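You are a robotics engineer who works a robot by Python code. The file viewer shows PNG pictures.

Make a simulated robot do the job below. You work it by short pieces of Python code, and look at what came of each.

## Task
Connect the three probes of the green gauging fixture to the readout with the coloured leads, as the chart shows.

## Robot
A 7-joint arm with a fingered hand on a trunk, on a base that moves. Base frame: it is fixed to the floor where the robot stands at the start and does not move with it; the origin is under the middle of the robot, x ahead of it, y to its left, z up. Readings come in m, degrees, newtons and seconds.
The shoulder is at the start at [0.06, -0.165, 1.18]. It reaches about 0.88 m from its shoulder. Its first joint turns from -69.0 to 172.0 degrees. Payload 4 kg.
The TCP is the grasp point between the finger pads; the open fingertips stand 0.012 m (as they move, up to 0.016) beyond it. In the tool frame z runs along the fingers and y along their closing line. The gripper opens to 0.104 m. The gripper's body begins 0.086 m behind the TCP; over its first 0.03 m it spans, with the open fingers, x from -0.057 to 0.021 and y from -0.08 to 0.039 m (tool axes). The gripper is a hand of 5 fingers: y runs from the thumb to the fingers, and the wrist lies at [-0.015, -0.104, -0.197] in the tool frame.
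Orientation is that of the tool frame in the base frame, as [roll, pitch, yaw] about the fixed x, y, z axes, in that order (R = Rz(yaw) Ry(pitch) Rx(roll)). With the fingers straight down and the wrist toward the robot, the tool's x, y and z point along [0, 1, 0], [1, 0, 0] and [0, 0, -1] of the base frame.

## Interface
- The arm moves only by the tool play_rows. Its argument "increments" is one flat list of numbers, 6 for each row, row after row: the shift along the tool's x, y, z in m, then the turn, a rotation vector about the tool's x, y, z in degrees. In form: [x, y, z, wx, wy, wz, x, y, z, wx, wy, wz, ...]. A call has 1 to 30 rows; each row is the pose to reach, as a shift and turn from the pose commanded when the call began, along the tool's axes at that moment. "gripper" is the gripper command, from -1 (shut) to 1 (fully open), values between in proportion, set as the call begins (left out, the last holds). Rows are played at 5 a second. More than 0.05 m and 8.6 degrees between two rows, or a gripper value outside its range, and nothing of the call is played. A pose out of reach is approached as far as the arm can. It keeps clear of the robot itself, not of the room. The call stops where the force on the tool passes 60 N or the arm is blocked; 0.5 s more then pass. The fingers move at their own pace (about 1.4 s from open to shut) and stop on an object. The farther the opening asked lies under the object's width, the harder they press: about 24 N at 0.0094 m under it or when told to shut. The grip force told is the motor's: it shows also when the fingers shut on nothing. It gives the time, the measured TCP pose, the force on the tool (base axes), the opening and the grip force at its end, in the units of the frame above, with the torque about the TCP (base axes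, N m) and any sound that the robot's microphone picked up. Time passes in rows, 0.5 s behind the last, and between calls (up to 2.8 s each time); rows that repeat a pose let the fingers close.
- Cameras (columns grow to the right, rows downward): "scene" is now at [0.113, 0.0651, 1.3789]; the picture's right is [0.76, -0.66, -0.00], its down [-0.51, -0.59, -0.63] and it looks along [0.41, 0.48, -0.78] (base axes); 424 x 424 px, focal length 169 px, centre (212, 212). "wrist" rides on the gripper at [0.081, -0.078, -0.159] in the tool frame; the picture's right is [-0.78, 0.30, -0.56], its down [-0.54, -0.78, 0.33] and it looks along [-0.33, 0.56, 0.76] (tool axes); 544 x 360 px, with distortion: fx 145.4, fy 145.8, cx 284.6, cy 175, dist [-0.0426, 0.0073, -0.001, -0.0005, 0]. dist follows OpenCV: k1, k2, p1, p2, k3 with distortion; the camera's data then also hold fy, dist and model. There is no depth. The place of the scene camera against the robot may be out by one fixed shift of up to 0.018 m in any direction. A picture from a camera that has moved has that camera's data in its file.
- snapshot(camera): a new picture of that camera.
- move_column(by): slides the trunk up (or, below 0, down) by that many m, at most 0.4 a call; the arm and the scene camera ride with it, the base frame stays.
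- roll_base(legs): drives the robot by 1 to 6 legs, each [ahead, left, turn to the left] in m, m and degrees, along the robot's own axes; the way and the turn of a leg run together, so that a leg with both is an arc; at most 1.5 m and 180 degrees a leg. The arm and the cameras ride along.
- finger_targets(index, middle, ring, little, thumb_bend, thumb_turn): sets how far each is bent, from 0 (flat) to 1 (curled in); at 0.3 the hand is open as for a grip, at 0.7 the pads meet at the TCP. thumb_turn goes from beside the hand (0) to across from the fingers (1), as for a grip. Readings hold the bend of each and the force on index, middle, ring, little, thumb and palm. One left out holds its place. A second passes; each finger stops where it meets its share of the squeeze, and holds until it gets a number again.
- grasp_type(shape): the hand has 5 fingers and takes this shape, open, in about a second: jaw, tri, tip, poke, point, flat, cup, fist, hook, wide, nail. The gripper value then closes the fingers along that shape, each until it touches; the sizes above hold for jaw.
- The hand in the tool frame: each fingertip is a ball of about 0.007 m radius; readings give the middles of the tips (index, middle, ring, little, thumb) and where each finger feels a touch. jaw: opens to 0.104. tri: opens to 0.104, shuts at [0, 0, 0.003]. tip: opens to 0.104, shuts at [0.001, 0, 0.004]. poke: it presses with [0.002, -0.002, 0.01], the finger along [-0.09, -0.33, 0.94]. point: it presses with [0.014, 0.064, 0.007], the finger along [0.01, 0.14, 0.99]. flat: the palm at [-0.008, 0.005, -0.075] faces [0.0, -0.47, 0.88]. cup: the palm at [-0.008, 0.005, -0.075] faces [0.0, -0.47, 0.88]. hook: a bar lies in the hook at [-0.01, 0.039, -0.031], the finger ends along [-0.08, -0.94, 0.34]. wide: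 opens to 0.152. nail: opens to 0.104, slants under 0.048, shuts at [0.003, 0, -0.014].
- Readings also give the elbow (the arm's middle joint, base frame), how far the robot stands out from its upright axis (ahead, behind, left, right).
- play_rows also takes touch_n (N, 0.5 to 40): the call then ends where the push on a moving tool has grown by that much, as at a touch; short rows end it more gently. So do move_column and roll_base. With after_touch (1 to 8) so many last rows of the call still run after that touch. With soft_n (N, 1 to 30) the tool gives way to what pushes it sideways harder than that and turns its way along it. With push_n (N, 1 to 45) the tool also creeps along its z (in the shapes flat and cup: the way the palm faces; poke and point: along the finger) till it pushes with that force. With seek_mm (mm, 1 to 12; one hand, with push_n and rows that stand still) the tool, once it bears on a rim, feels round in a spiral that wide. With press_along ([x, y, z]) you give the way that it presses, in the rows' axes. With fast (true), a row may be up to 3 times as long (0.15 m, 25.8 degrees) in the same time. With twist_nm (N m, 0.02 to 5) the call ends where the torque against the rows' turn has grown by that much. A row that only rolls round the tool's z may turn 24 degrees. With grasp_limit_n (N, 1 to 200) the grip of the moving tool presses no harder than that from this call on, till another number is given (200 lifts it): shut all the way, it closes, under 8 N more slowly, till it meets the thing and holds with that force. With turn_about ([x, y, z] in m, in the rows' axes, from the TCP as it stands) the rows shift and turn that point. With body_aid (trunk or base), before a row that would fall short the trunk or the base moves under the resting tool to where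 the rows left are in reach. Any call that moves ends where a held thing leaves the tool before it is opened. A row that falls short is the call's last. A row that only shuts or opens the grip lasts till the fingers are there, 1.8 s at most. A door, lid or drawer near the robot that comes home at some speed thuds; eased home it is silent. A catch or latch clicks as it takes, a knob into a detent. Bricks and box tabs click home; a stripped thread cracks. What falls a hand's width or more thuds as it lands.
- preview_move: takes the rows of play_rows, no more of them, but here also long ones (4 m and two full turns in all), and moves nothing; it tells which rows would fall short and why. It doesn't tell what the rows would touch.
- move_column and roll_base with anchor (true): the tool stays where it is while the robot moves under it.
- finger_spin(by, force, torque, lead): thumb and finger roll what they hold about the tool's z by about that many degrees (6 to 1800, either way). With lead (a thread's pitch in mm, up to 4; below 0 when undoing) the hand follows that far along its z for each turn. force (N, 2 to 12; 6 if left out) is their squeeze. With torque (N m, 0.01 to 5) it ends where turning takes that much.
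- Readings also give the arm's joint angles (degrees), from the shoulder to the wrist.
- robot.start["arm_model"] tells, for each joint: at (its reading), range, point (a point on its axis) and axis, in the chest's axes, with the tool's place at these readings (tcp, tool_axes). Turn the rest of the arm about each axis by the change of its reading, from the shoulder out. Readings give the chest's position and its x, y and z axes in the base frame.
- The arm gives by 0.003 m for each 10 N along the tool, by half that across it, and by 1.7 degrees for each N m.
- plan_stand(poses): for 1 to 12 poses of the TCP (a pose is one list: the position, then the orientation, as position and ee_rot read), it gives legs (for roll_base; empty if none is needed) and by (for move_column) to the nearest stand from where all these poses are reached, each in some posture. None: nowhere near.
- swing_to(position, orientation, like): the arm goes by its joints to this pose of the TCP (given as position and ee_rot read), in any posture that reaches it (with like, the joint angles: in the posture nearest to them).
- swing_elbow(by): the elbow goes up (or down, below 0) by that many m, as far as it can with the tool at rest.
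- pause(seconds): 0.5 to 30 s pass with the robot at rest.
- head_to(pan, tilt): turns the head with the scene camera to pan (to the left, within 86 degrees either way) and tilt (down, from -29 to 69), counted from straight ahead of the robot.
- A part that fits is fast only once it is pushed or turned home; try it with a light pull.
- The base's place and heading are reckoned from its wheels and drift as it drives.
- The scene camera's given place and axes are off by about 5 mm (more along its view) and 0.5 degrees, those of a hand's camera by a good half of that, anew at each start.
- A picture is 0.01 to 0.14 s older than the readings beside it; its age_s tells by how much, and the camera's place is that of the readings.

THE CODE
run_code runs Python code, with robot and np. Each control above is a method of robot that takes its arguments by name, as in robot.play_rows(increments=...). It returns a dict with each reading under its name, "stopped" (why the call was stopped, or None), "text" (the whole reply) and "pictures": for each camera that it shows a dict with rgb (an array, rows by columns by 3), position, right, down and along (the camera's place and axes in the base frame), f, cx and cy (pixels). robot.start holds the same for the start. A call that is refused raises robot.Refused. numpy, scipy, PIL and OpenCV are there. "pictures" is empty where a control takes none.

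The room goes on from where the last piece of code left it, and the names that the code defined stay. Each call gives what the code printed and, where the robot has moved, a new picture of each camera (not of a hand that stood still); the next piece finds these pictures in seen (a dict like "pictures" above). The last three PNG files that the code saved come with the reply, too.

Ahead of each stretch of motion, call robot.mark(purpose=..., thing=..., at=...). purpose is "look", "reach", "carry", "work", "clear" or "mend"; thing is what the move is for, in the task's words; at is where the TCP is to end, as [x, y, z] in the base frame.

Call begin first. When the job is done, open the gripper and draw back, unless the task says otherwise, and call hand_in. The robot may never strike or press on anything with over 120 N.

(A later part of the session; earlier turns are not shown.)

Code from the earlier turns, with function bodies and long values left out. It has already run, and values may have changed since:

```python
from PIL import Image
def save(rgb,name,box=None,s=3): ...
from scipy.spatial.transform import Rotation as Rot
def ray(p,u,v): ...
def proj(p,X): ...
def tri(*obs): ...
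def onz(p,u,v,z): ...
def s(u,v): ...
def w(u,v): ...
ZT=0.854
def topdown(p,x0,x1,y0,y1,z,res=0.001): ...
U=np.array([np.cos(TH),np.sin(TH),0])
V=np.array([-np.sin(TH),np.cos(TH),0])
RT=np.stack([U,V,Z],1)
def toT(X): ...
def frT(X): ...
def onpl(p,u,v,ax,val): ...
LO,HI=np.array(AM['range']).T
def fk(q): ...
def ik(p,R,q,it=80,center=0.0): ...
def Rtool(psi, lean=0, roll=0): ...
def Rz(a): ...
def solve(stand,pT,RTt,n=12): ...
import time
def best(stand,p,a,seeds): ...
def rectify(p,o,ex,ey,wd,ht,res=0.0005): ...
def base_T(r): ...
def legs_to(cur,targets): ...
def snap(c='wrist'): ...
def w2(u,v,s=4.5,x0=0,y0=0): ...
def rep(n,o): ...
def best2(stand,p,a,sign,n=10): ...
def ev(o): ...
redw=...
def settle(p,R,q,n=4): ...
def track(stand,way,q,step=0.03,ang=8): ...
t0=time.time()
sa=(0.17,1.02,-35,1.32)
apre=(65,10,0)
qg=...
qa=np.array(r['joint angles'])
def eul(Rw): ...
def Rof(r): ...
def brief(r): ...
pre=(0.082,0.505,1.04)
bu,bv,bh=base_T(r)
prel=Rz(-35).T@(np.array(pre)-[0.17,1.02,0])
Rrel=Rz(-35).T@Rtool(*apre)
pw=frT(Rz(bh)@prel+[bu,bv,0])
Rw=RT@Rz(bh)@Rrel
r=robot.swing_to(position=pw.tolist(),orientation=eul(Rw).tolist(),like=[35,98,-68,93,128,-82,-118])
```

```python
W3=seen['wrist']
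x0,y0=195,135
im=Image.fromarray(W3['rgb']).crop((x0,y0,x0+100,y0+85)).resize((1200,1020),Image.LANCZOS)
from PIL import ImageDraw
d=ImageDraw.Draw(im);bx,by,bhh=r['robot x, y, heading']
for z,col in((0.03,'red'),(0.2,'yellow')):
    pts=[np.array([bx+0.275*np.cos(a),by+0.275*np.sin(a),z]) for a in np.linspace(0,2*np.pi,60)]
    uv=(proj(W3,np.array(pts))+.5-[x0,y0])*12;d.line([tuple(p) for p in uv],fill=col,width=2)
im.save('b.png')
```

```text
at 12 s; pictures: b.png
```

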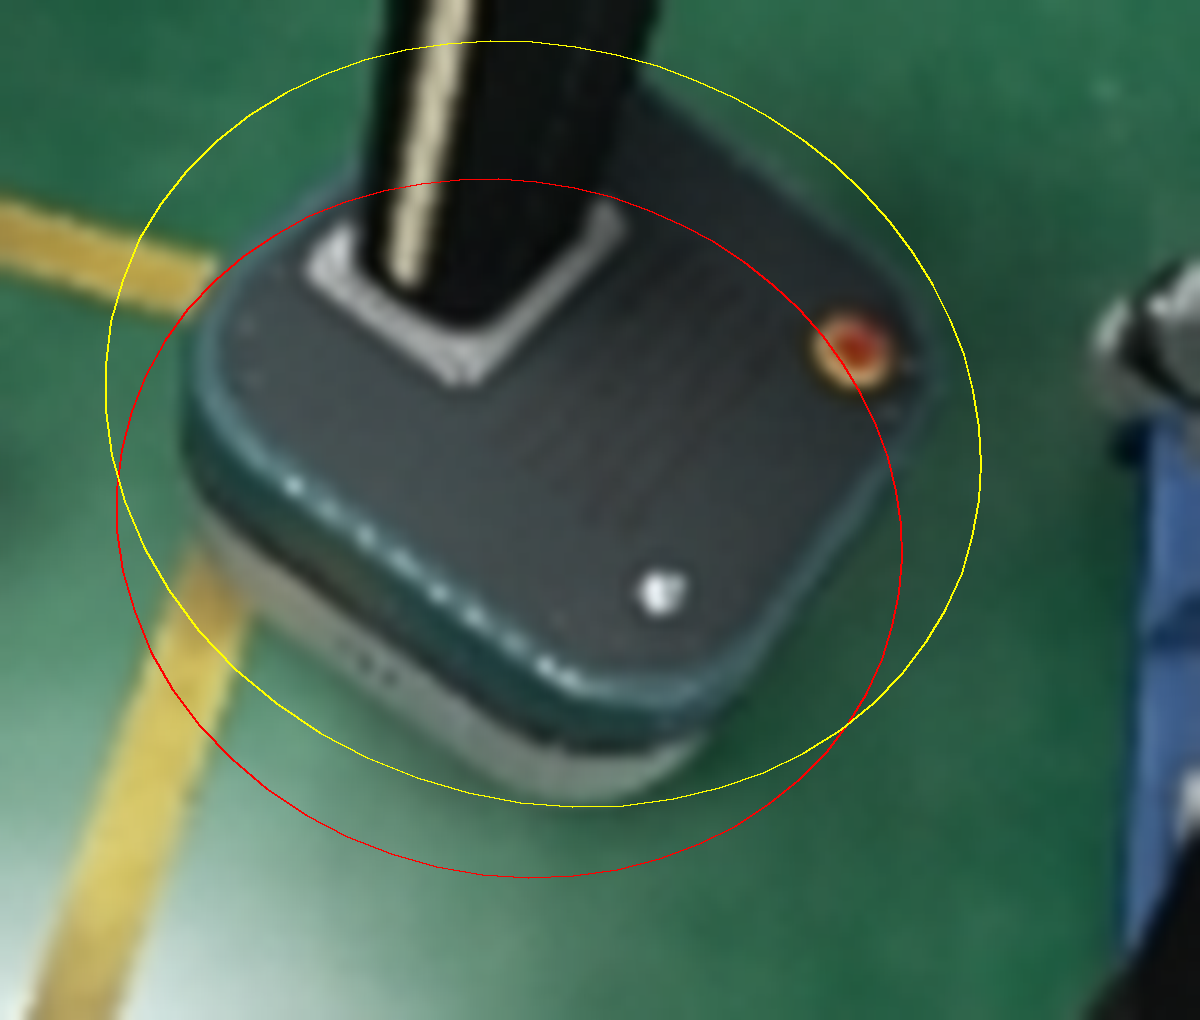

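```python
legs=legs_to(np.array(base_T(r)),[(-0.24,1.0,-35),(0.17,1.015,-35)]);print(legs)
r=robot.roll_base(legs=legs);brief(r);print(base_T(r))
r=robot.head_to(pan=-30,tilt=52)
r=robot.grasp_type(shape='tri');print(r['text'])
W4=snap();S4=snap('scene');r4=r
save(W4['rgb'],'w4.png',None,2.6)
save(S4['rgb'],'s4.png',None,3)
```

```text
[[-0.040486304546690985, 0.5158461696475576, -10.55], [0.327248691613221, 0.2474536195682637, 0.0]]
t 17.1 stop None | T [0.0935 0.5112 1.0396] F(T) [0.7 0.5 0.2] open 0.1039 grip 0.2 q [37.1, 106.8, -67.7, 97.2, 132.5, -83.9, -116.6] elbowT [-0.09  0.61  1.39] ff [0.0, 0.0, 0.1, 0.0, 0.1, 0.0] chest z 1.3226
(np.float64(0.1818820540404068), np.float64(1.0281328992003138), np.float64(-34.55))
time: 19.9
position: [0.4072, 0.511, 1.0413]
ee_rot: [179.9, -10.2, -179.9]
force: [-0.6, -0.2, -0.5]
ft_torque: [-0.03, 0.02, 0.0]
opening: 0.1021
grasp_force: 0.0
shape: tri
bend: [0.31, 0.3, 0.92, 0.92, 0.3, 0.97]
finger forces: [0.0, 0.1, 0.1, 0.0, 0.0, 0.1]
fingertips: [[0.0082, 0.0574, 0.0031], [-0.0087, 0.0589, 0.0043], [-0.0248, -0.008, -0.0512], [-0.0359, -0.0096, -0.0555], [-0.0007, -0.0592, 0.0017]]
joint angles: [37.1, 106.8, -67.7, 97.4, 132.4, -83.9, -116.5]
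elbow: [0.1991, 0.5236, 1.3906]
trunk travel left (down, up): [-0.817, 0.093]
robot x, y, heading: [0.2699, 1.0162, -9.9]
stands out: [0.346, 0.24, 0.24, 0.625]
chest position: [0.2706, 1.0079, 1.3221]
chest axes: [[0.9844, -0.1757, -0.0006], [0.1757, 0.9844, 0.0044], [-0.0002, -0.0045, 1.0]]
head pan, tilt: [-29.9, 52.1]
at 20 s; pictures: scene, wrist, w4.png, s4.png
```

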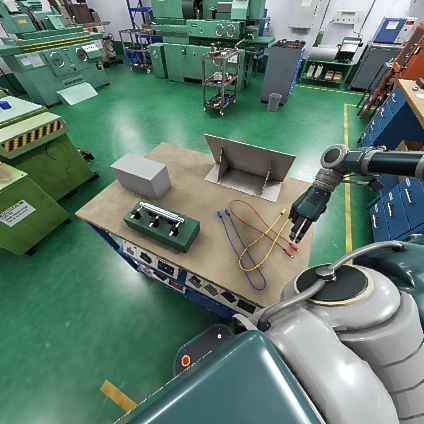

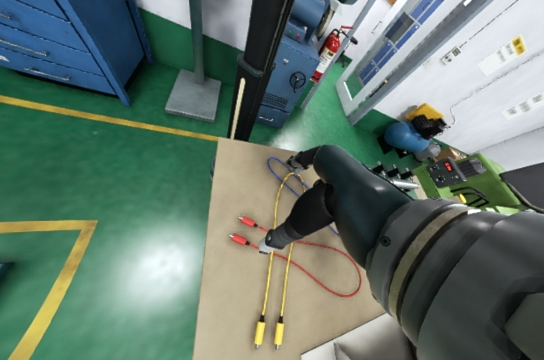

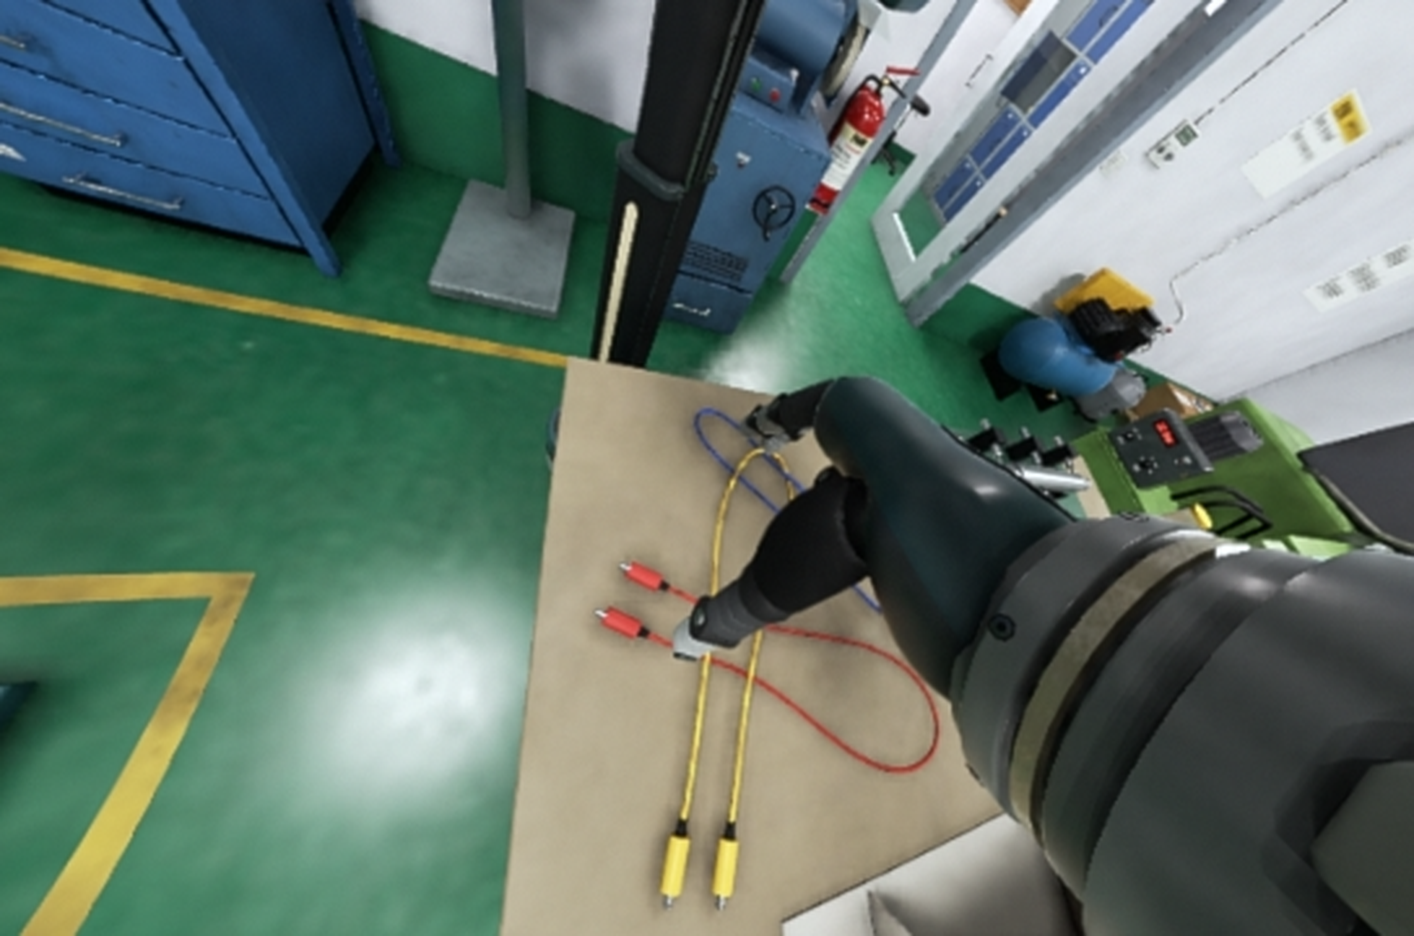

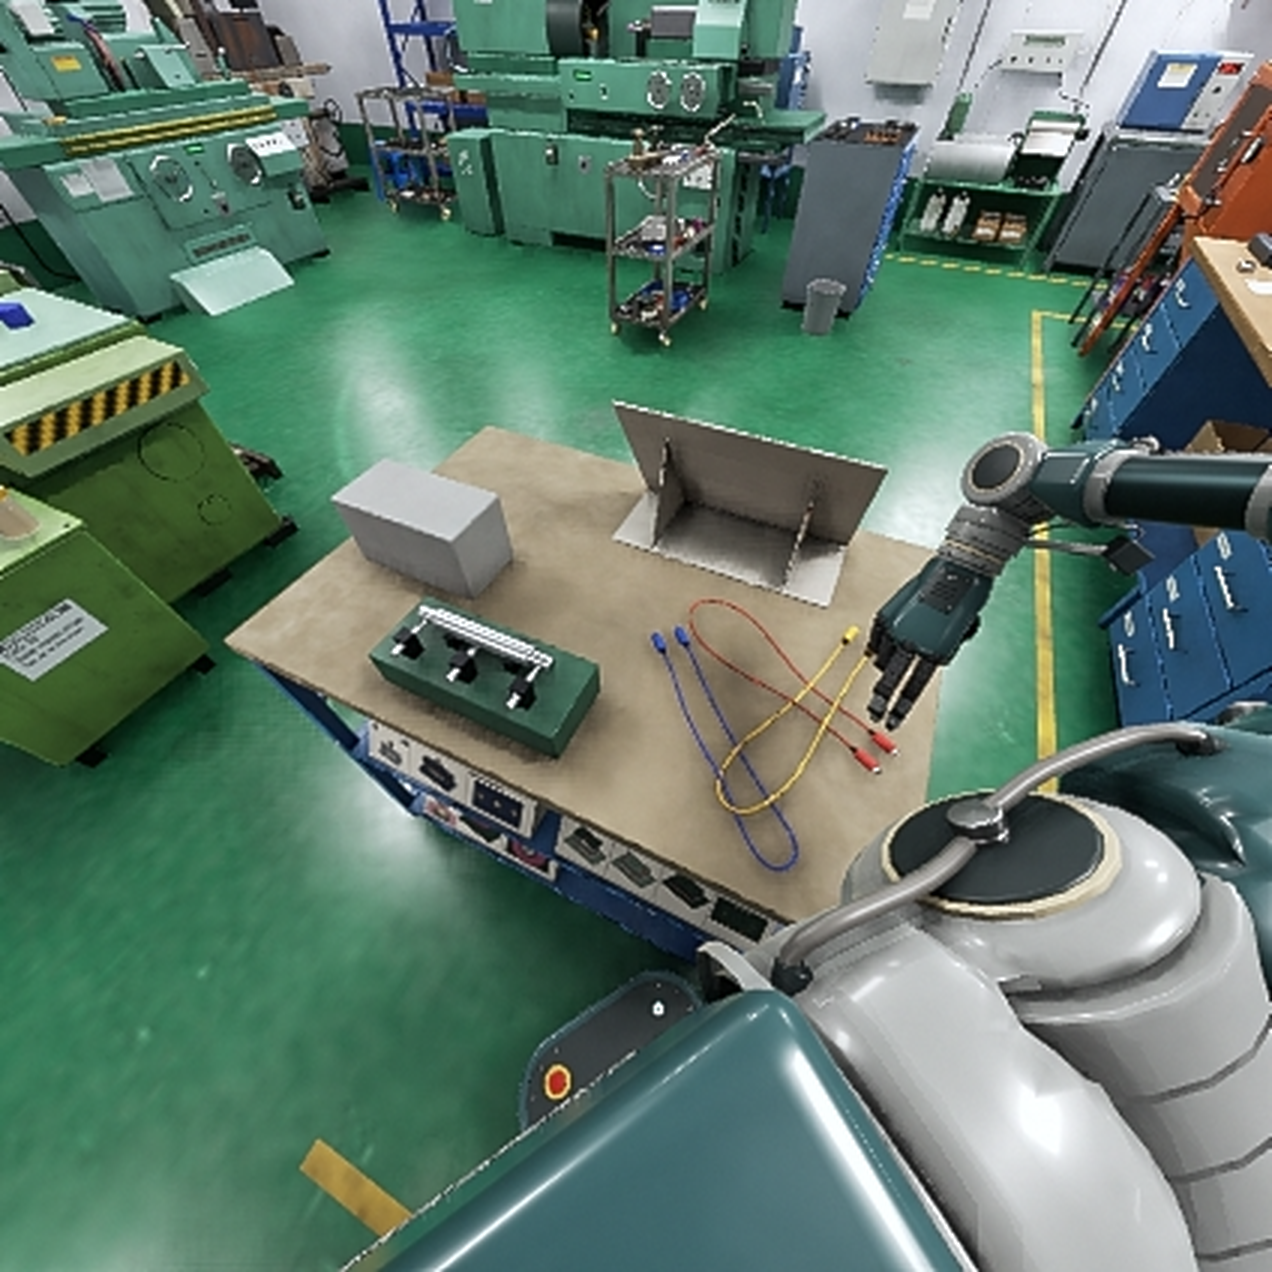

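```python
def plan(p,u0,u1,v0,v1,z,res,grid=0.01,name='p.png',marks=()):
    im=Image.fromarray(rectify(p,frT([u0,v1,z]),U,-V,u1-u0,v1-v0,res));d=ImageDraw.Draw(im,'RGBA')
    for u in np.arange(np.ceil(u0/grid)*grid,u1,grid):
        x=(u-u0)/res;d.line([(x,0),(x,im.height)],fill=(0,255,255,60));d.text((x+2,2),'%.3f'%u,fill='white')
    for v in np.arange(np.ceil(v0/grid)*grid,v1,grid):
        y=(v1-v)/res;d.line([(0,y),(im.width,y)],fill=(0,255,255,60));d.text((2,y+2),'%.3f'%v,fill='white')
    for m in marks:
        x,y=(m[0]-u0)/res,(v1-m[1])/res;d.ellipse([x-3,y-3,x+3,y+3],fill='lime')
    im.save(name)
plan(W4,0.02,0.14,0.44,0.55,0.863,0.00012,name='p1.png')
plan(W4,-0.04,0.5,0.2,0.76,0.854,0.0005,0.05,name='p2.png')
print(toT(onz(W4,568/2.6-.5,357/2.6-.5,ZT)),toT(onz(W4,782/2.6-.5,921/2.6-.5,ZT)))
for n,uv in dict(t3=(224,640),t4=(490,426),ch2=(829,606),ch4=(611,539),fx1=(558,757),fx2=(598,692),r1=(472,597),r2=(512,560)).items(): print(n,toT(onz(S4,uv[0]/3-.5,uv[1]/3-.5,ZT)))
```

```text
[0.001  0.7445 0.854 ] [0.1929 0.2559 0.854 ]
t3 [1.0989 0.7417 0.854 ]
t4 [1.0886 0.0062 0.854 ]
ch2 [0.2091 0.2418 0.854 ]
ch4 [0.6315 0.2479 0.854 ]
fx1 [0.4912 0.685  0.854 ]
fx2 [0.4905 0.5669 0.854 ]
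r1 [0.7847 0.4882 0.854 ]
r2 [0.7735 0.3793 0.854 ]
at 20 s; pictures: p1.png, p2.png
```

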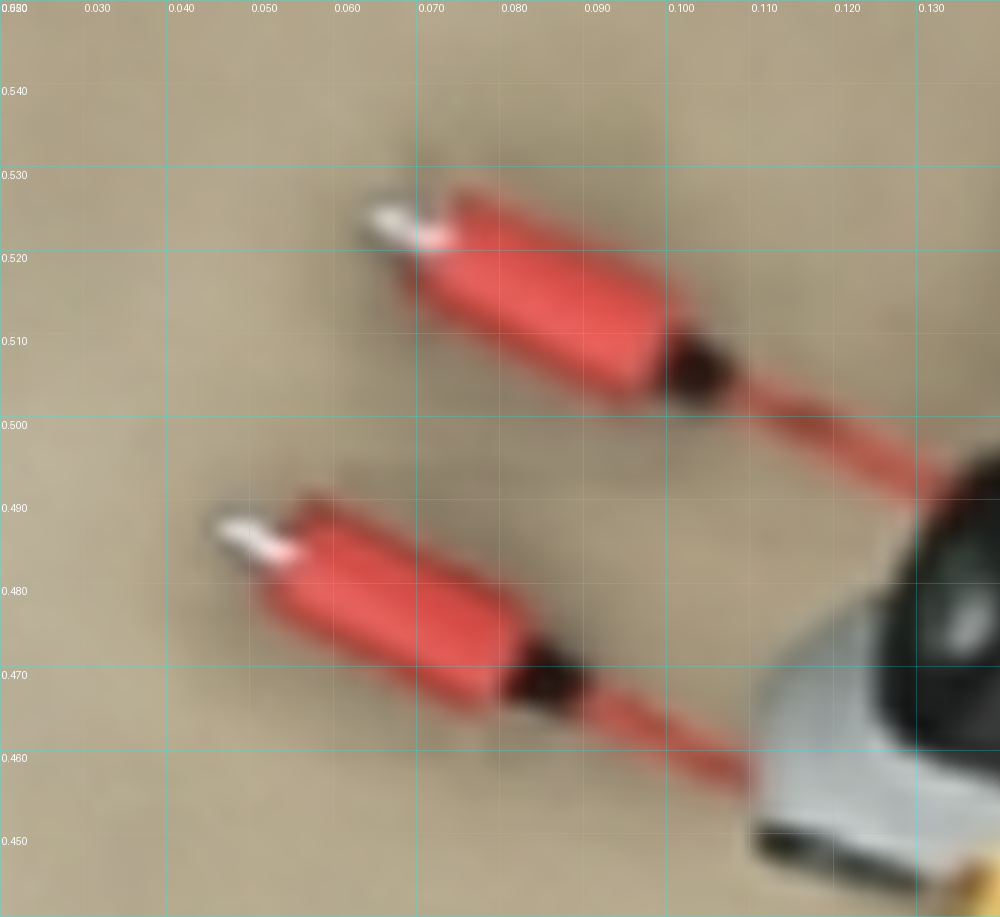

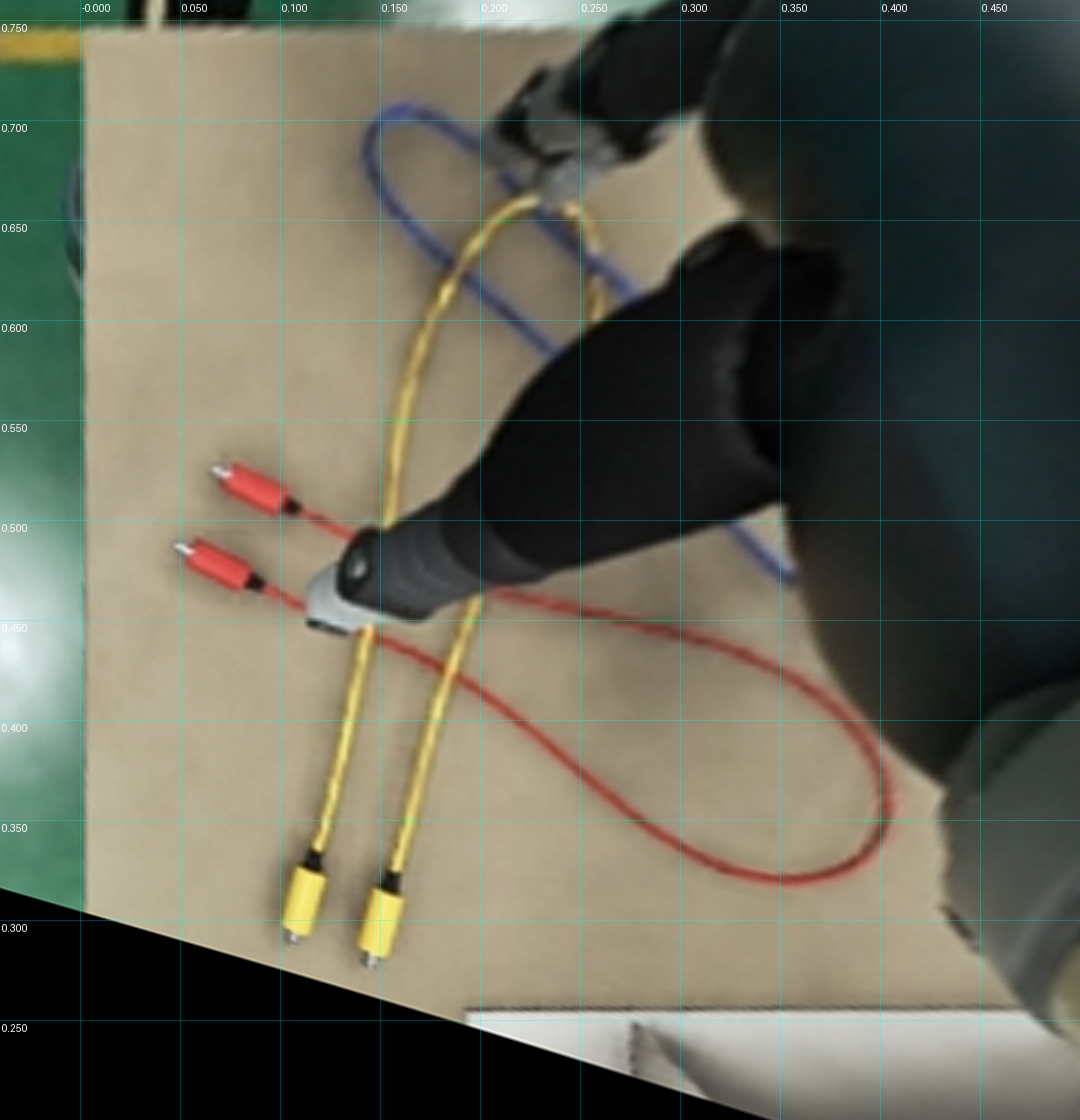

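```python
from scipy.interpolate import PchipInterpolator
def poseT(r): return toT(r['position']),RT.T@Rof(r)
def angs(Rt,near=0):
    # inverse of Rtool
    a=Rot.from_matrix(Rtool(0).T@Rt).as_euler('ZXY',degrees=True);psi=-a[0]
    psi+=360*np.round((near-psi)/360);return np.array([psi,a[2],a[1]])
assert np.allclose(angs(Rtool(65,10,7)),[65,10,7])
def mkrows(r,way,step=0.04,ang=7.8,ease=True,start=None):
    p0,R0=poseT(r) if start is None else start
    X=np.array([np.r_[p0,angs(R0,way[0][1][0])]]+[np.r_[p,a] for p,a in way],float)
    if len(way[0])>0 and 'near' in globals() and near is not None: X[0,3:]=angs(R0,near)
    d=np.diff(X,axis=0);L=np.maximum(np.maximum(np.linalg.norm(d[:,:3],axis=1)/step,np.linalg.norm(d[:,3:],axis=1)/ang),1e-3)
    f=PchipInterpolator(np.r_[0,np.cumsum(L)],X);ts=np.linspace(0,L.sum(),600);Y=f(ts)
    dd=np.diff(Y,axis=0);c=np.r_[0,np.cumsum(np.maximum(np.maximum(np.linalg.norm(dd[:,:3],axis=1)/step,np.linalg.norm(dd[:,3:],axis=1)/ang),1e-9))]
    n=max(1,int(np.ceil(c[-1]+(1 if ease and c[-1]>1 else 0))));w_=np.ones(n)
    if ease and n>2: w_[0]=w_[-1]=0.5
    ss=np.cumsum(w_)/w_.sum()*c[-1];Y=f(np.interp(ss,c,ts))
    rows=[np.r_[R0.T@(y[:3]-p0),Rot.from_matrix(R0.T@Rtool(*y[3:])).as_rotvec(degrees=True)] for y in Y]
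    return np.array(rows),Y
near=None
def flat(rows): return [float(x) for x in np.asarray(rows).ravel()]
def go(way,step=0.04,ang=7.8,hold=0,**kw):
    global r
    rows,Y=mkrows(r,way,step,ang)
    if hold: rows=np.vstack([rows]+[rows[-1:]]*hold)
    r=robot.play_rows(increments=flat(rows),**kw);brief(r);print('  rows',len(rows),'ang',angs(poseT(r)[1],way[-1][1][0]).round(1),'err mm',((poseT(r)[0]-way[-1][0])*1000).round(1),r.get('sound',''))
    return r
def pv(way,step=0.04,ang=7.8):
    rows,Y=mkrows(r,way,step,ang);print(len(rows),robot.preview_move(increments=flat(rows))['text']);return Y
def gval(w_): return w_/0.052-1
print(poseT(r)[0],angs(poseT(r)[1],65))
way=[((0.0845,0.5145,0.915),(64,8,0))]
pv(way)
go(way,step=0.03,gripper=gval(0.031),hold=1);print(r['fingertips'])
W5=snap();r5=r
plan(W5,0.02,0.14,0.44,0.55,0.8615,0.00012,name='p1.png')
save(W5['rgb'],'w5.png',(200,140,340,280),8)
```

```text
[0.0965 0.5118 1.0413] [65.4323 10.2    -0.0984]
5 every row is in reach
fingertips at the last pose, as now bent (base frame): [[0.387, 0.565, 0.912], [0.404, 0.565, 0.908], [0.425, 0.498, 0.961], [0.438, 0.497, 0.964], [0.392, 0.448, 0.912]]
t 21.8 stop None | T [0.0821 0.5146 0.914 ] F(T) [ 1.  -0.4  0.1] open 0.0316 grip 0.0 q [31.9, 96.5, -79.3, 88.4, 133.9, -68.7, -127.7] elbowT [-0.06  0.58  1.34] ff [0.1, 0.1, 0.0, 0.0, 0.0, 0.0] chest z 1.3221
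  rows 7 ang [64.  8.  0.] err mm [-2.4  0.1 -1. ] 
[[0.0092, 0.0214, 0.0043], [-0.0093, 0.0213, 0.0041], [-0.0253, -0.0066, -0.0547], [-0.0368, -0.0086, -0.0622], [0.0005, -0.0228, 0.0027]]
at 22 s; pictures: scene, wrist, p1.png, w5.png
```

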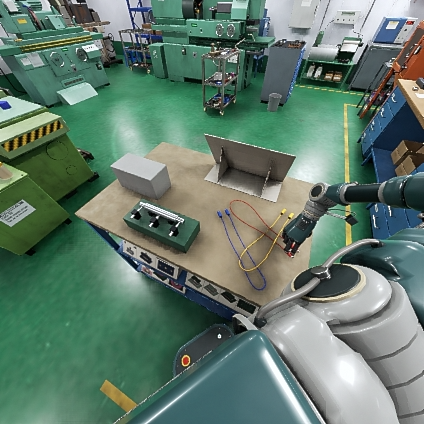

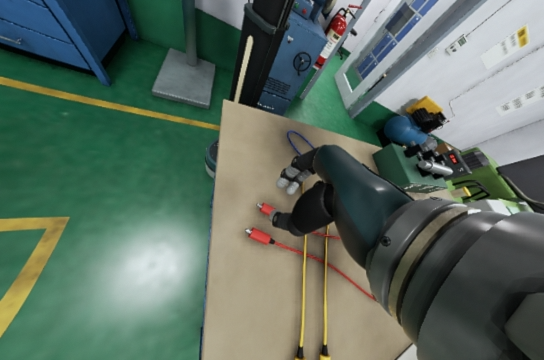

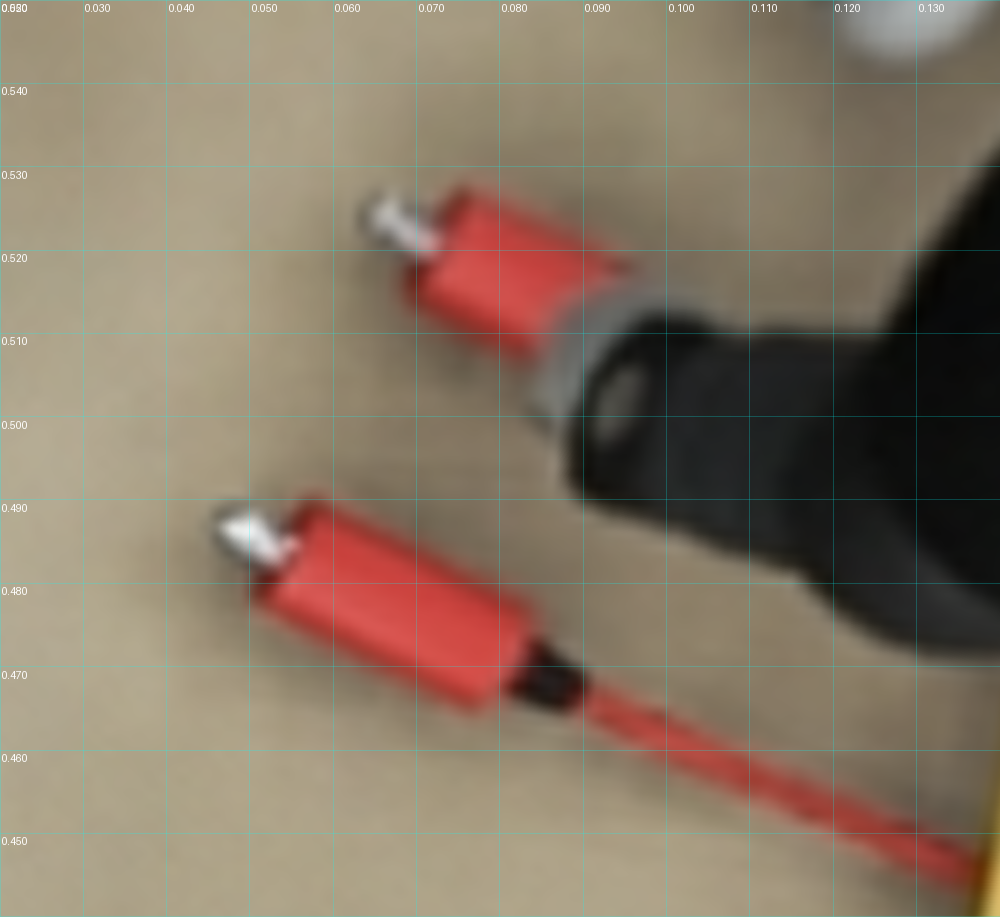

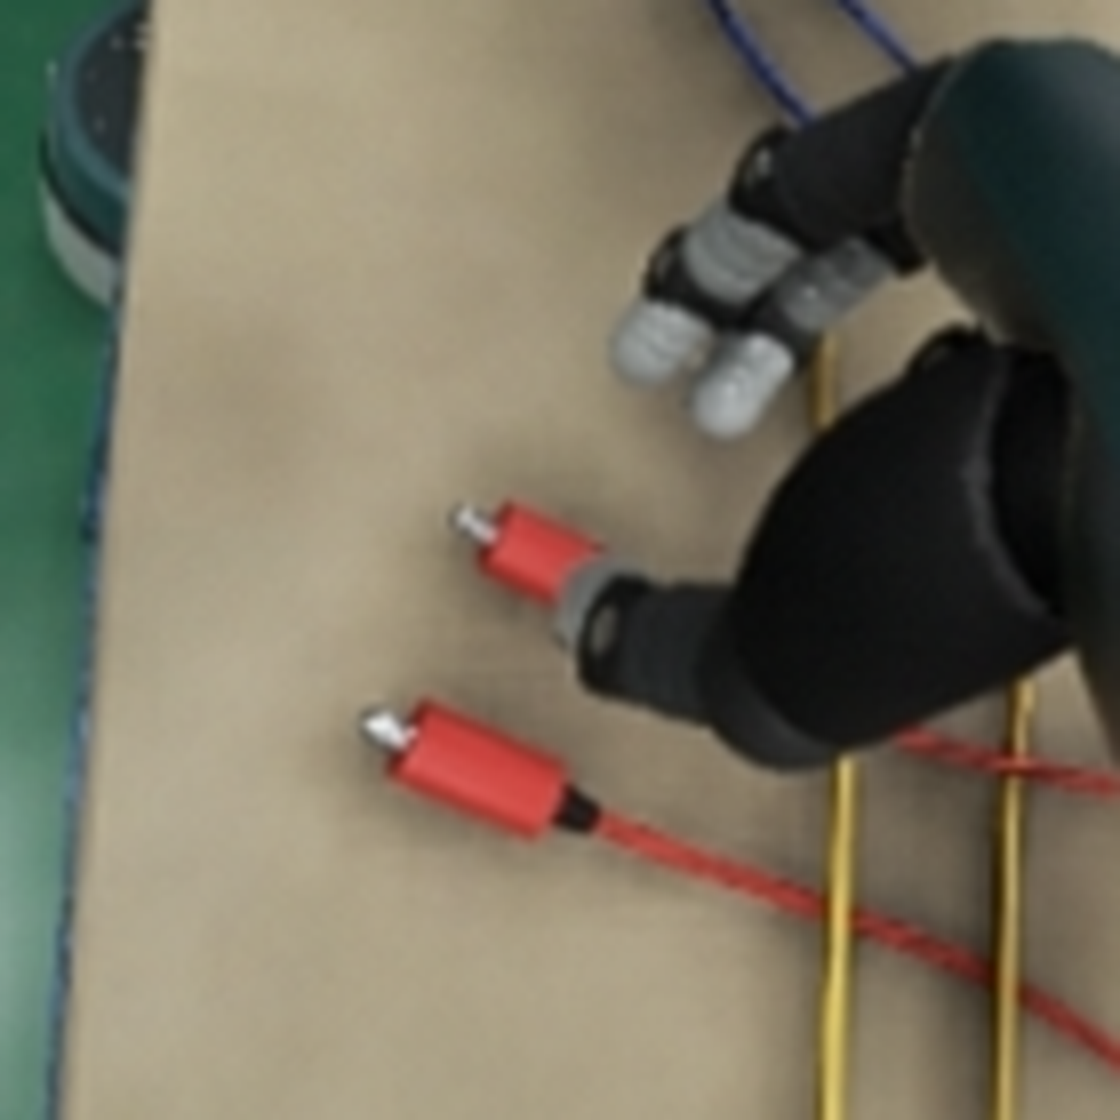

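```python
def tipsw(r): return np.array(r['position'])+np.array(r['fingertips'])@Rof(r).T
print((proj(W5,tipsw(r5))+.5-[200,140])*8)
print(Rof(r5).T@(W5['position']-r5['position']),Rof(r5).T@np.stack([W5['right'],W5['down'],W5['along']],1))
pd=np.array([np.cos(np.radians(154)),np.sin(np.radians(154)),0])
c=np.array([0.0848,0.5143,0])-0.002*pd
go([((c[0],c[1],0.885),(64,4,0)),((c[0],c[1],0.860),(64,4,0))],step=0.008,touch_n=2.0)
print(r['text'])
W6=snap();r6=r;save(W6['rgb'],'w5.png',(220,150,320,250),11)
print(toT(tipsw(r)))
```

```text
[[ 638.1225  370.7744]
 [ 719.6014  423.412 ]
 [1010.4788  552.8504]
 [1111.0966  596.9513]
 [ 598.1002  629.416 ]]
[ 0.0798 -0.0773 -0.1592] [[-0.7754 -0.5343 -0.3364]
 [ 0.2951 -0.7776  0.5551]
 [-0.5582  0.3312  0.7607]]
t 24.8 stop stopped in row 8: the force on the tool changed by as much as was asked; the commanded pose now lies on the row's line, as far along as the tool got | T [0.0882 0.513  0.861 ] F(T) [ 0.1 -0.6  2. ] open 0.0324 grip 0.1 q [29.5, 90.8, -82.5, 82.7, 137.8, -62.7, -135.5] elbowT [-0.05  0.57  1.31] ff [0.0, 1.3, 0.0, 0.0, 0.0, 0.0] chest z 1.322
  rows 8 ang [63.9  4.2 -0.2] err mm [ 1.6 -0.5  1. ] 
time: 24.8
position: [0.3992, 0.5086, 0.861]
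ee_rot: [179.8, -4.2, 178.6]
force: [0.3, -0.5, 2.0]
ft_torque: [0.03, -0.03, 0.0]
opening: 0.0324
grasp_force: 0.1
shape: tri
bend: [0.58, 0.58, 0.95, 0.96, 0.57, 1.0]
finger forces: [0.0, 1.3, 0.0, 0.0, 0.0, 0.0]
fingertips: [[0.0092, 0.0214, 0.0043], [-0.0093, 0.0213, 0.0041], [-0.0253, -0.0066, -0.0547], [-0.0368, -0.0086, -0.0622], [0.0001, -0.0242, 0.0033]]
touch: [-, [-0.0131, 0.0218, 0.0114], -, -, -]
joint angles: [29.5, 90.8, -82.5, 82.7, 137.8, -62.7, -135.5]
elbow: [0.251, 0.5025, 1.3113]
joints allow a turn about the tool's z of: [130.0, -90.0]
trunk travel left (down, up): [-0.817, 0.093]
robot x, y, heading: [0.2699, 1.0162, -9.9]
stands out: [0.317, 0.24, 0.24, 0.638]
chest position: [0.2708, 1.0079, 1.322]
chest axes: [[0.9844, -0.1757, -0.0007], [0.1757, 0.9844, 0.0044], [-0.0001, -0.0044, 1.0]]
head pan, tilt: [-29.9, 52.1]
stopped in row 8: the force on the tool changed by as much as was asked; the commanded pose now lies on the row's line, as far along as the tool got
[[0.0891 0.5364 0.8575]
 [0.1056 0.5282 0.8563]
 [0.1115 0.494  0.9137]
 [0.1214 0.4869 0.9203]
 [0.0772 0.4914 0.8576]]
at 25 s; pictures: scene, wrist, w5.png
```

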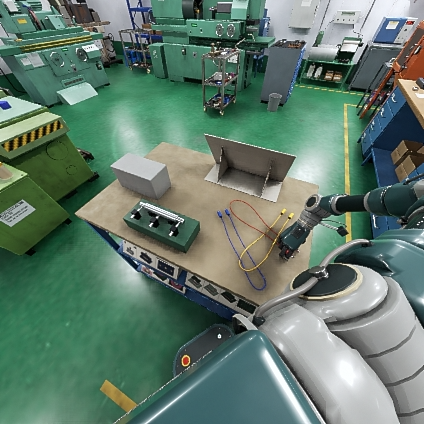

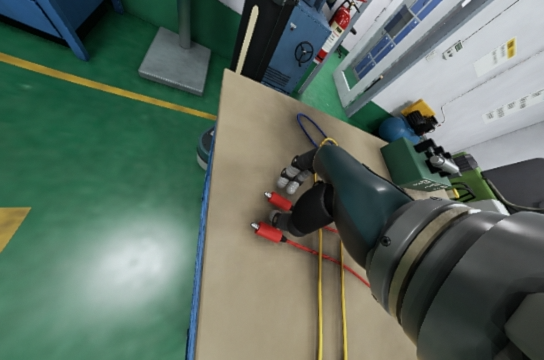

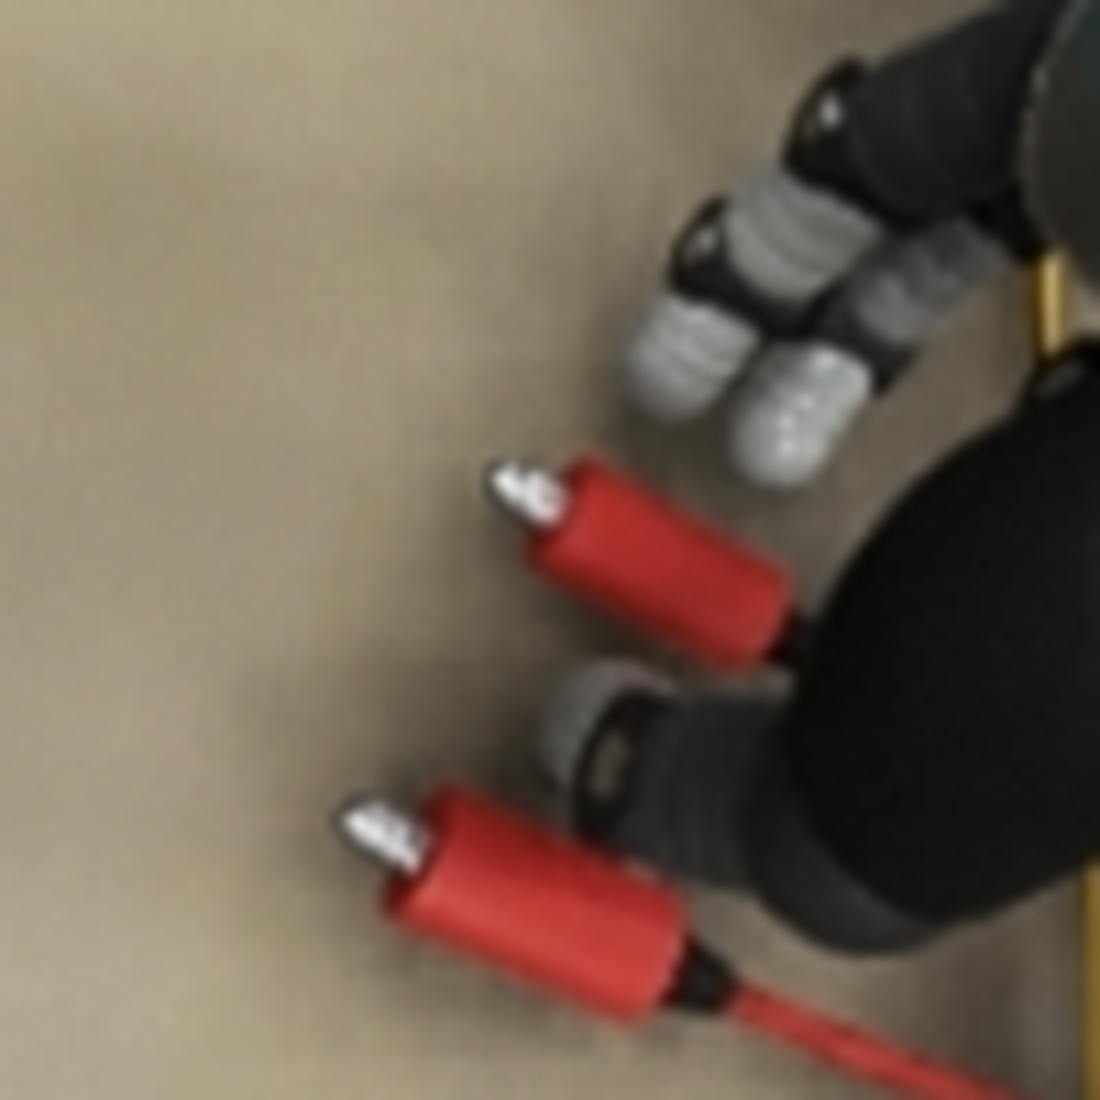

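```python
robot.mark(purpose="reach",thing="red lead, first plug (grip)",at=r['position'])
r=robot.play_rows(increments=[0,0,-0.0005,0,0,0],gripper=-1);brief(r);print(r['text'])
W7=snap();r7=r;save(W7['rgb'],'w5.png',(220,150,320,250),11)
plan(W7,0.04,0.13,0.47,0.55,0.8615,0.0001,name='p1.png')
plan(W6,0.04,0.13,0.46,0.55,0.8615,0.0001,name='p2.png')
```

```text
t 26.7 stop None | T [0.0869 0.5114 0.8628] F(T) [ 0.2 -0.3  1.7] open 0.0091 grip 24.5 q [29.5, 90.9, -82.5, 82.7, 137.7, -62.8, -135.5] elbowT [-0.05  0.57  1.31] ff [11.2, 9.3, 0.0, 0.0, 20.2, 0.0] chest z 1.3221
time: 26.7
position: [0.3987, 0.5067, 0.8628]
ee_rot: [179.9, -4.2, 178.6]
force: [0.3, -0.2, 1.7]
ft_torque: [-0.03, 0.03, -0.01]
opening: 0.0091
grasp_force: 24.5
shape: tri
bend: [0.67, 0.67, 0.99, 1.0, 0.66, 1.0]
finger forces: [11.2, 9.3, 0.0, 0.0, 20.2, 0.0]
fingertips: [[0.0091, 0.011, 0.0033], [-0.0097, 0.0115, 0.0028], [-0.0252, -0.0065, -0.0618], [-0.0367, -0.0064, -0.067], [-0.0002, -0.0122, 0.002]]
touch: [[0.0085, 0.0072, 0.0054], [-0.0091, 0.0067, 0.0047], -, -, [0.0001, -0.0082, 0.0037]]
joint angles: [29.5, 90.9, -82.5, 82.7, 137.7, -62.8, -135.5]
elbow: [0.2495, 0.5025, 1.3118]
joints allow a turn about the tool's z of: [130.0, -90.0]
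trunk travel left (down, up): [-0.817, 0.093]
robot x, y, heading: [0.2699, 1.0162, -9.9]
stands out: [0.316, 0.24, 0.24, 0.639]
chest position: [0.2708, 1.0079, 1.3221]
chest axes: [[0.9844, -0.1757, -0.0007], [0.1757, 0.9844, 0.0044], [-0.0001, -0.0044, 1.0]]
head pan, tilt: [-29.9, 52.1]
at 27 s; pictures: scene, wrist, w5.png, p1.png, p2.png
```

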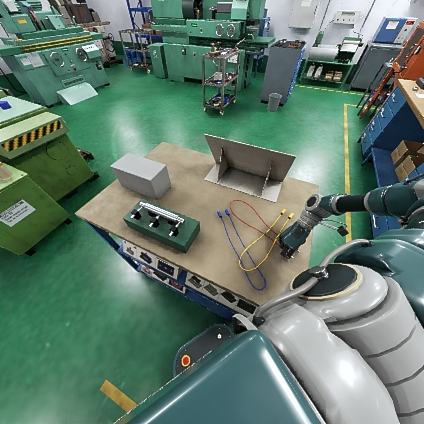

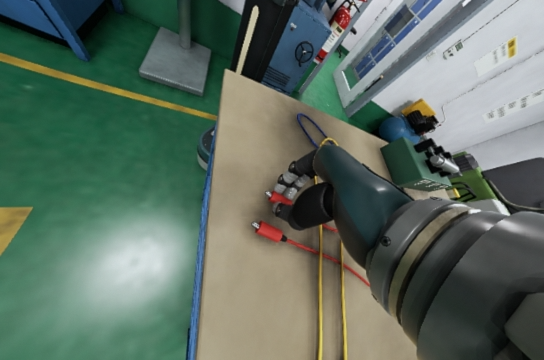

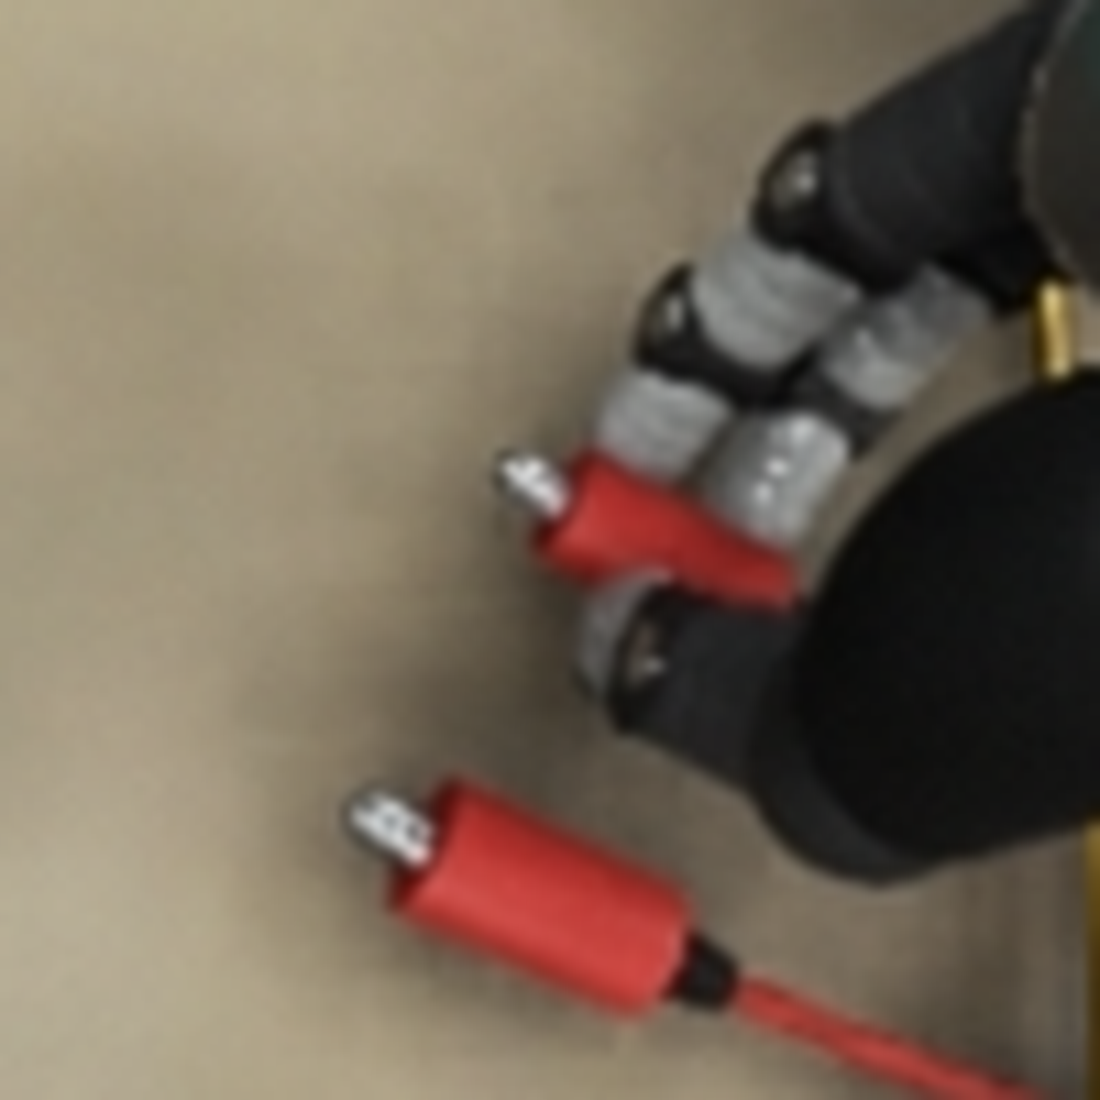

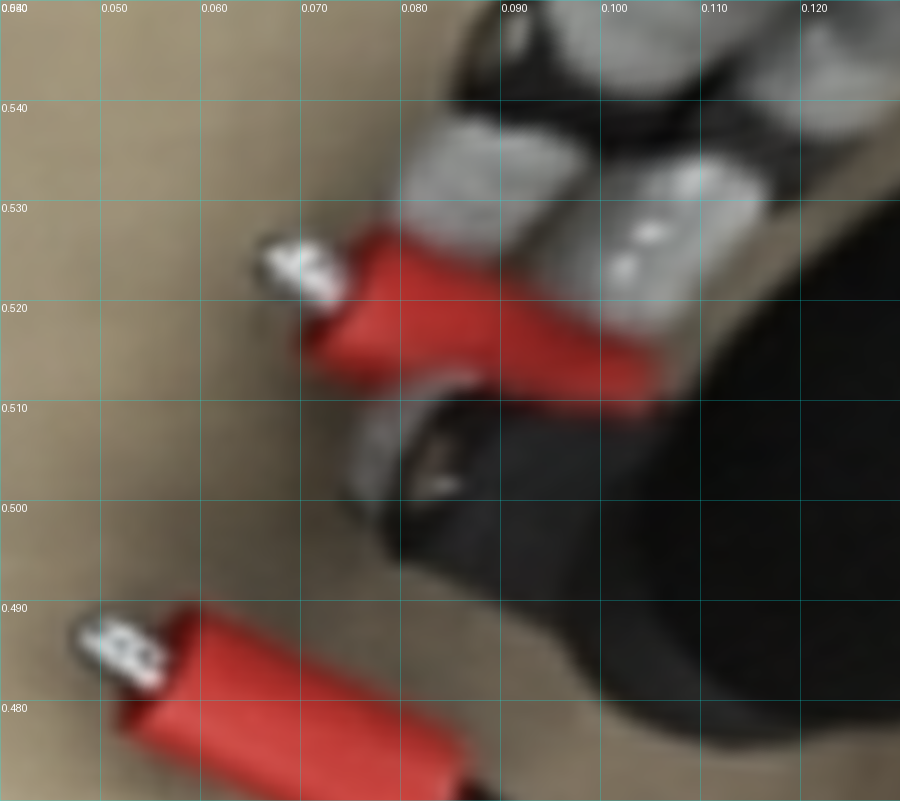

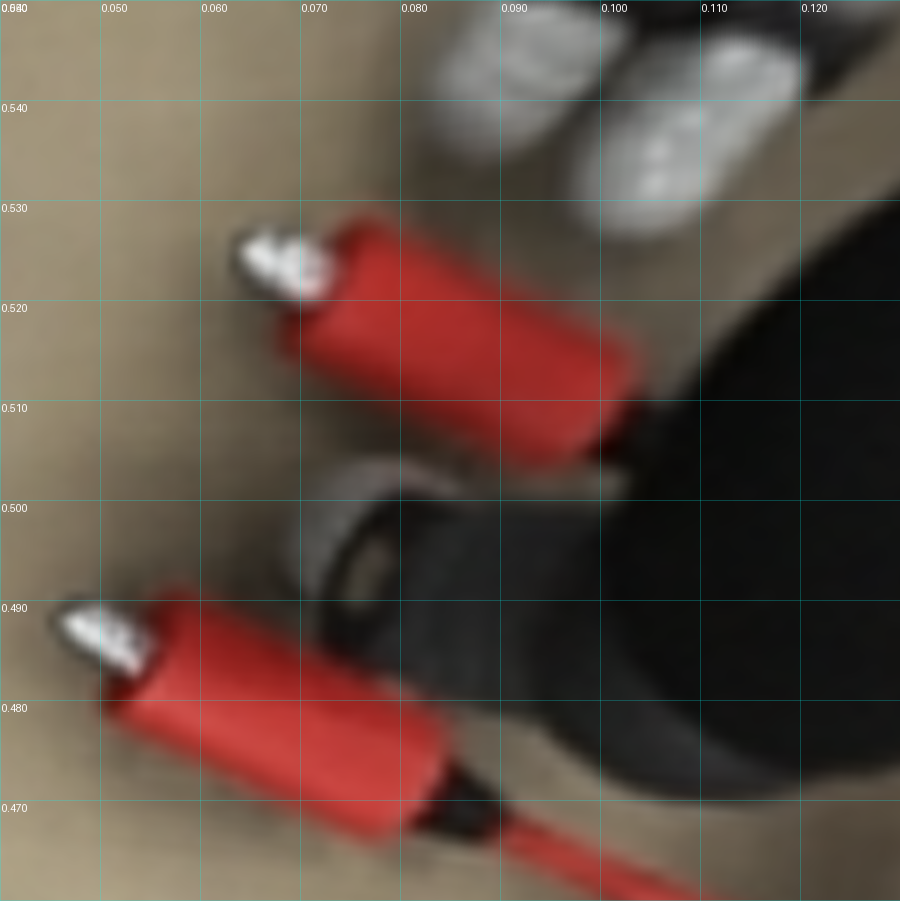

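```python
CP=np.array([0.081,-0.078,-0.159]);CR=Rof(r5).T@np.stack([W5['right'],W5['down'],W5['along']],1)
def camat(p,a):
    Rw=RT@Rtool(*a);c=dict(W5);c['position']=frT(p)+Rw@CP;M=Rw@CR;c['right'],c['down'],c['along']=M.T;return c
FS=np.array([[0.535,0.575,0.887],[0.63,0.575,0.887],[0.725,0.575,0.887]])
for p,a in [((0.45,0.45,0.94),(30,15,0)),((0.42,0.46,0.94),(20,15,0)),((0.535,0.48,0.90),(0,22,0)),((0.535,0.50,0.895),(0,25,0))]:
    c=camat(p,a);print(toT(c['position']).round(3),proj(c,frT(FS)).round(0).tolist())
near=64
way=[((0.088,0.511,0.90),(64,4,0)),((0.17,0.49,0.945),(58,6,0)),((0.45,0.45,0.94),(25,16,0))]
Y=pv(way+[((0.535,0.49,0.90),(0,22,0)),((0.535,0.555,0.887),(0,4,0))])
for p_,r_ in((W4,r4),(W5,r5),(W6,r6),(W7,r7),(seen['wrist'],r7)):
    ch=np.array(r_['chest axes']).T;Pf,Rf,_,_=fk(r_['joint angles'])
    print(toT(r_['position']),toT(p_['position']-Rof(r_)@CP),toT(ch@Pf+r_['chest position']))
```

```text
[0.364 0.443 1.115] [[266.0, 139.0], [296.0, 127.0], [318.0, 117.0]]
[0.334 0.468 1.115] [[266.0, 135.0], [291.0, 119.0], [310.0, 107.0]]
[0.457 0.496 1.078] [[217.0, 180.0], [247.0, 136.0], [267.0, 108.0]]
[0.457 0.506 1.073] [[230.0, 185.0], [258.0, 140.0], [276.0, 111.0]]
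18 every row is in reach
fingertips at the last pose, as now bent (base frame): [[0.793, 0.748, 0.884], [0.801, 0.731, 0.884], [0.793, 0.705, 0.947], [0.797, 0.695, 0.952], [0.776, 0.73, 0.885]]
[0.0965 0.5118 1.0413] [0.0967 0.5106 1.0398] [0.0937 0.514  1.0407]
[0.0821 0.5146 0.914 ] [0.0836 0.5147 0.9141] [0.0811 0.5165 0.9151]
[0.0882 0.513  0.861 ] [0.089  0.5134 0.8626] [0.0864 0.5153 0.8631]
[0.0869 0.5114 0.8628] [0.0896 0.5116 0.8637] [0.0853 0.5149 0.8637]
[0.0869 0.5114 0.8628] [0.0896 0.5116 0.8637] [0.0853 0.5149 0.8637]
at 27 s; pictures: scene, wrist
```

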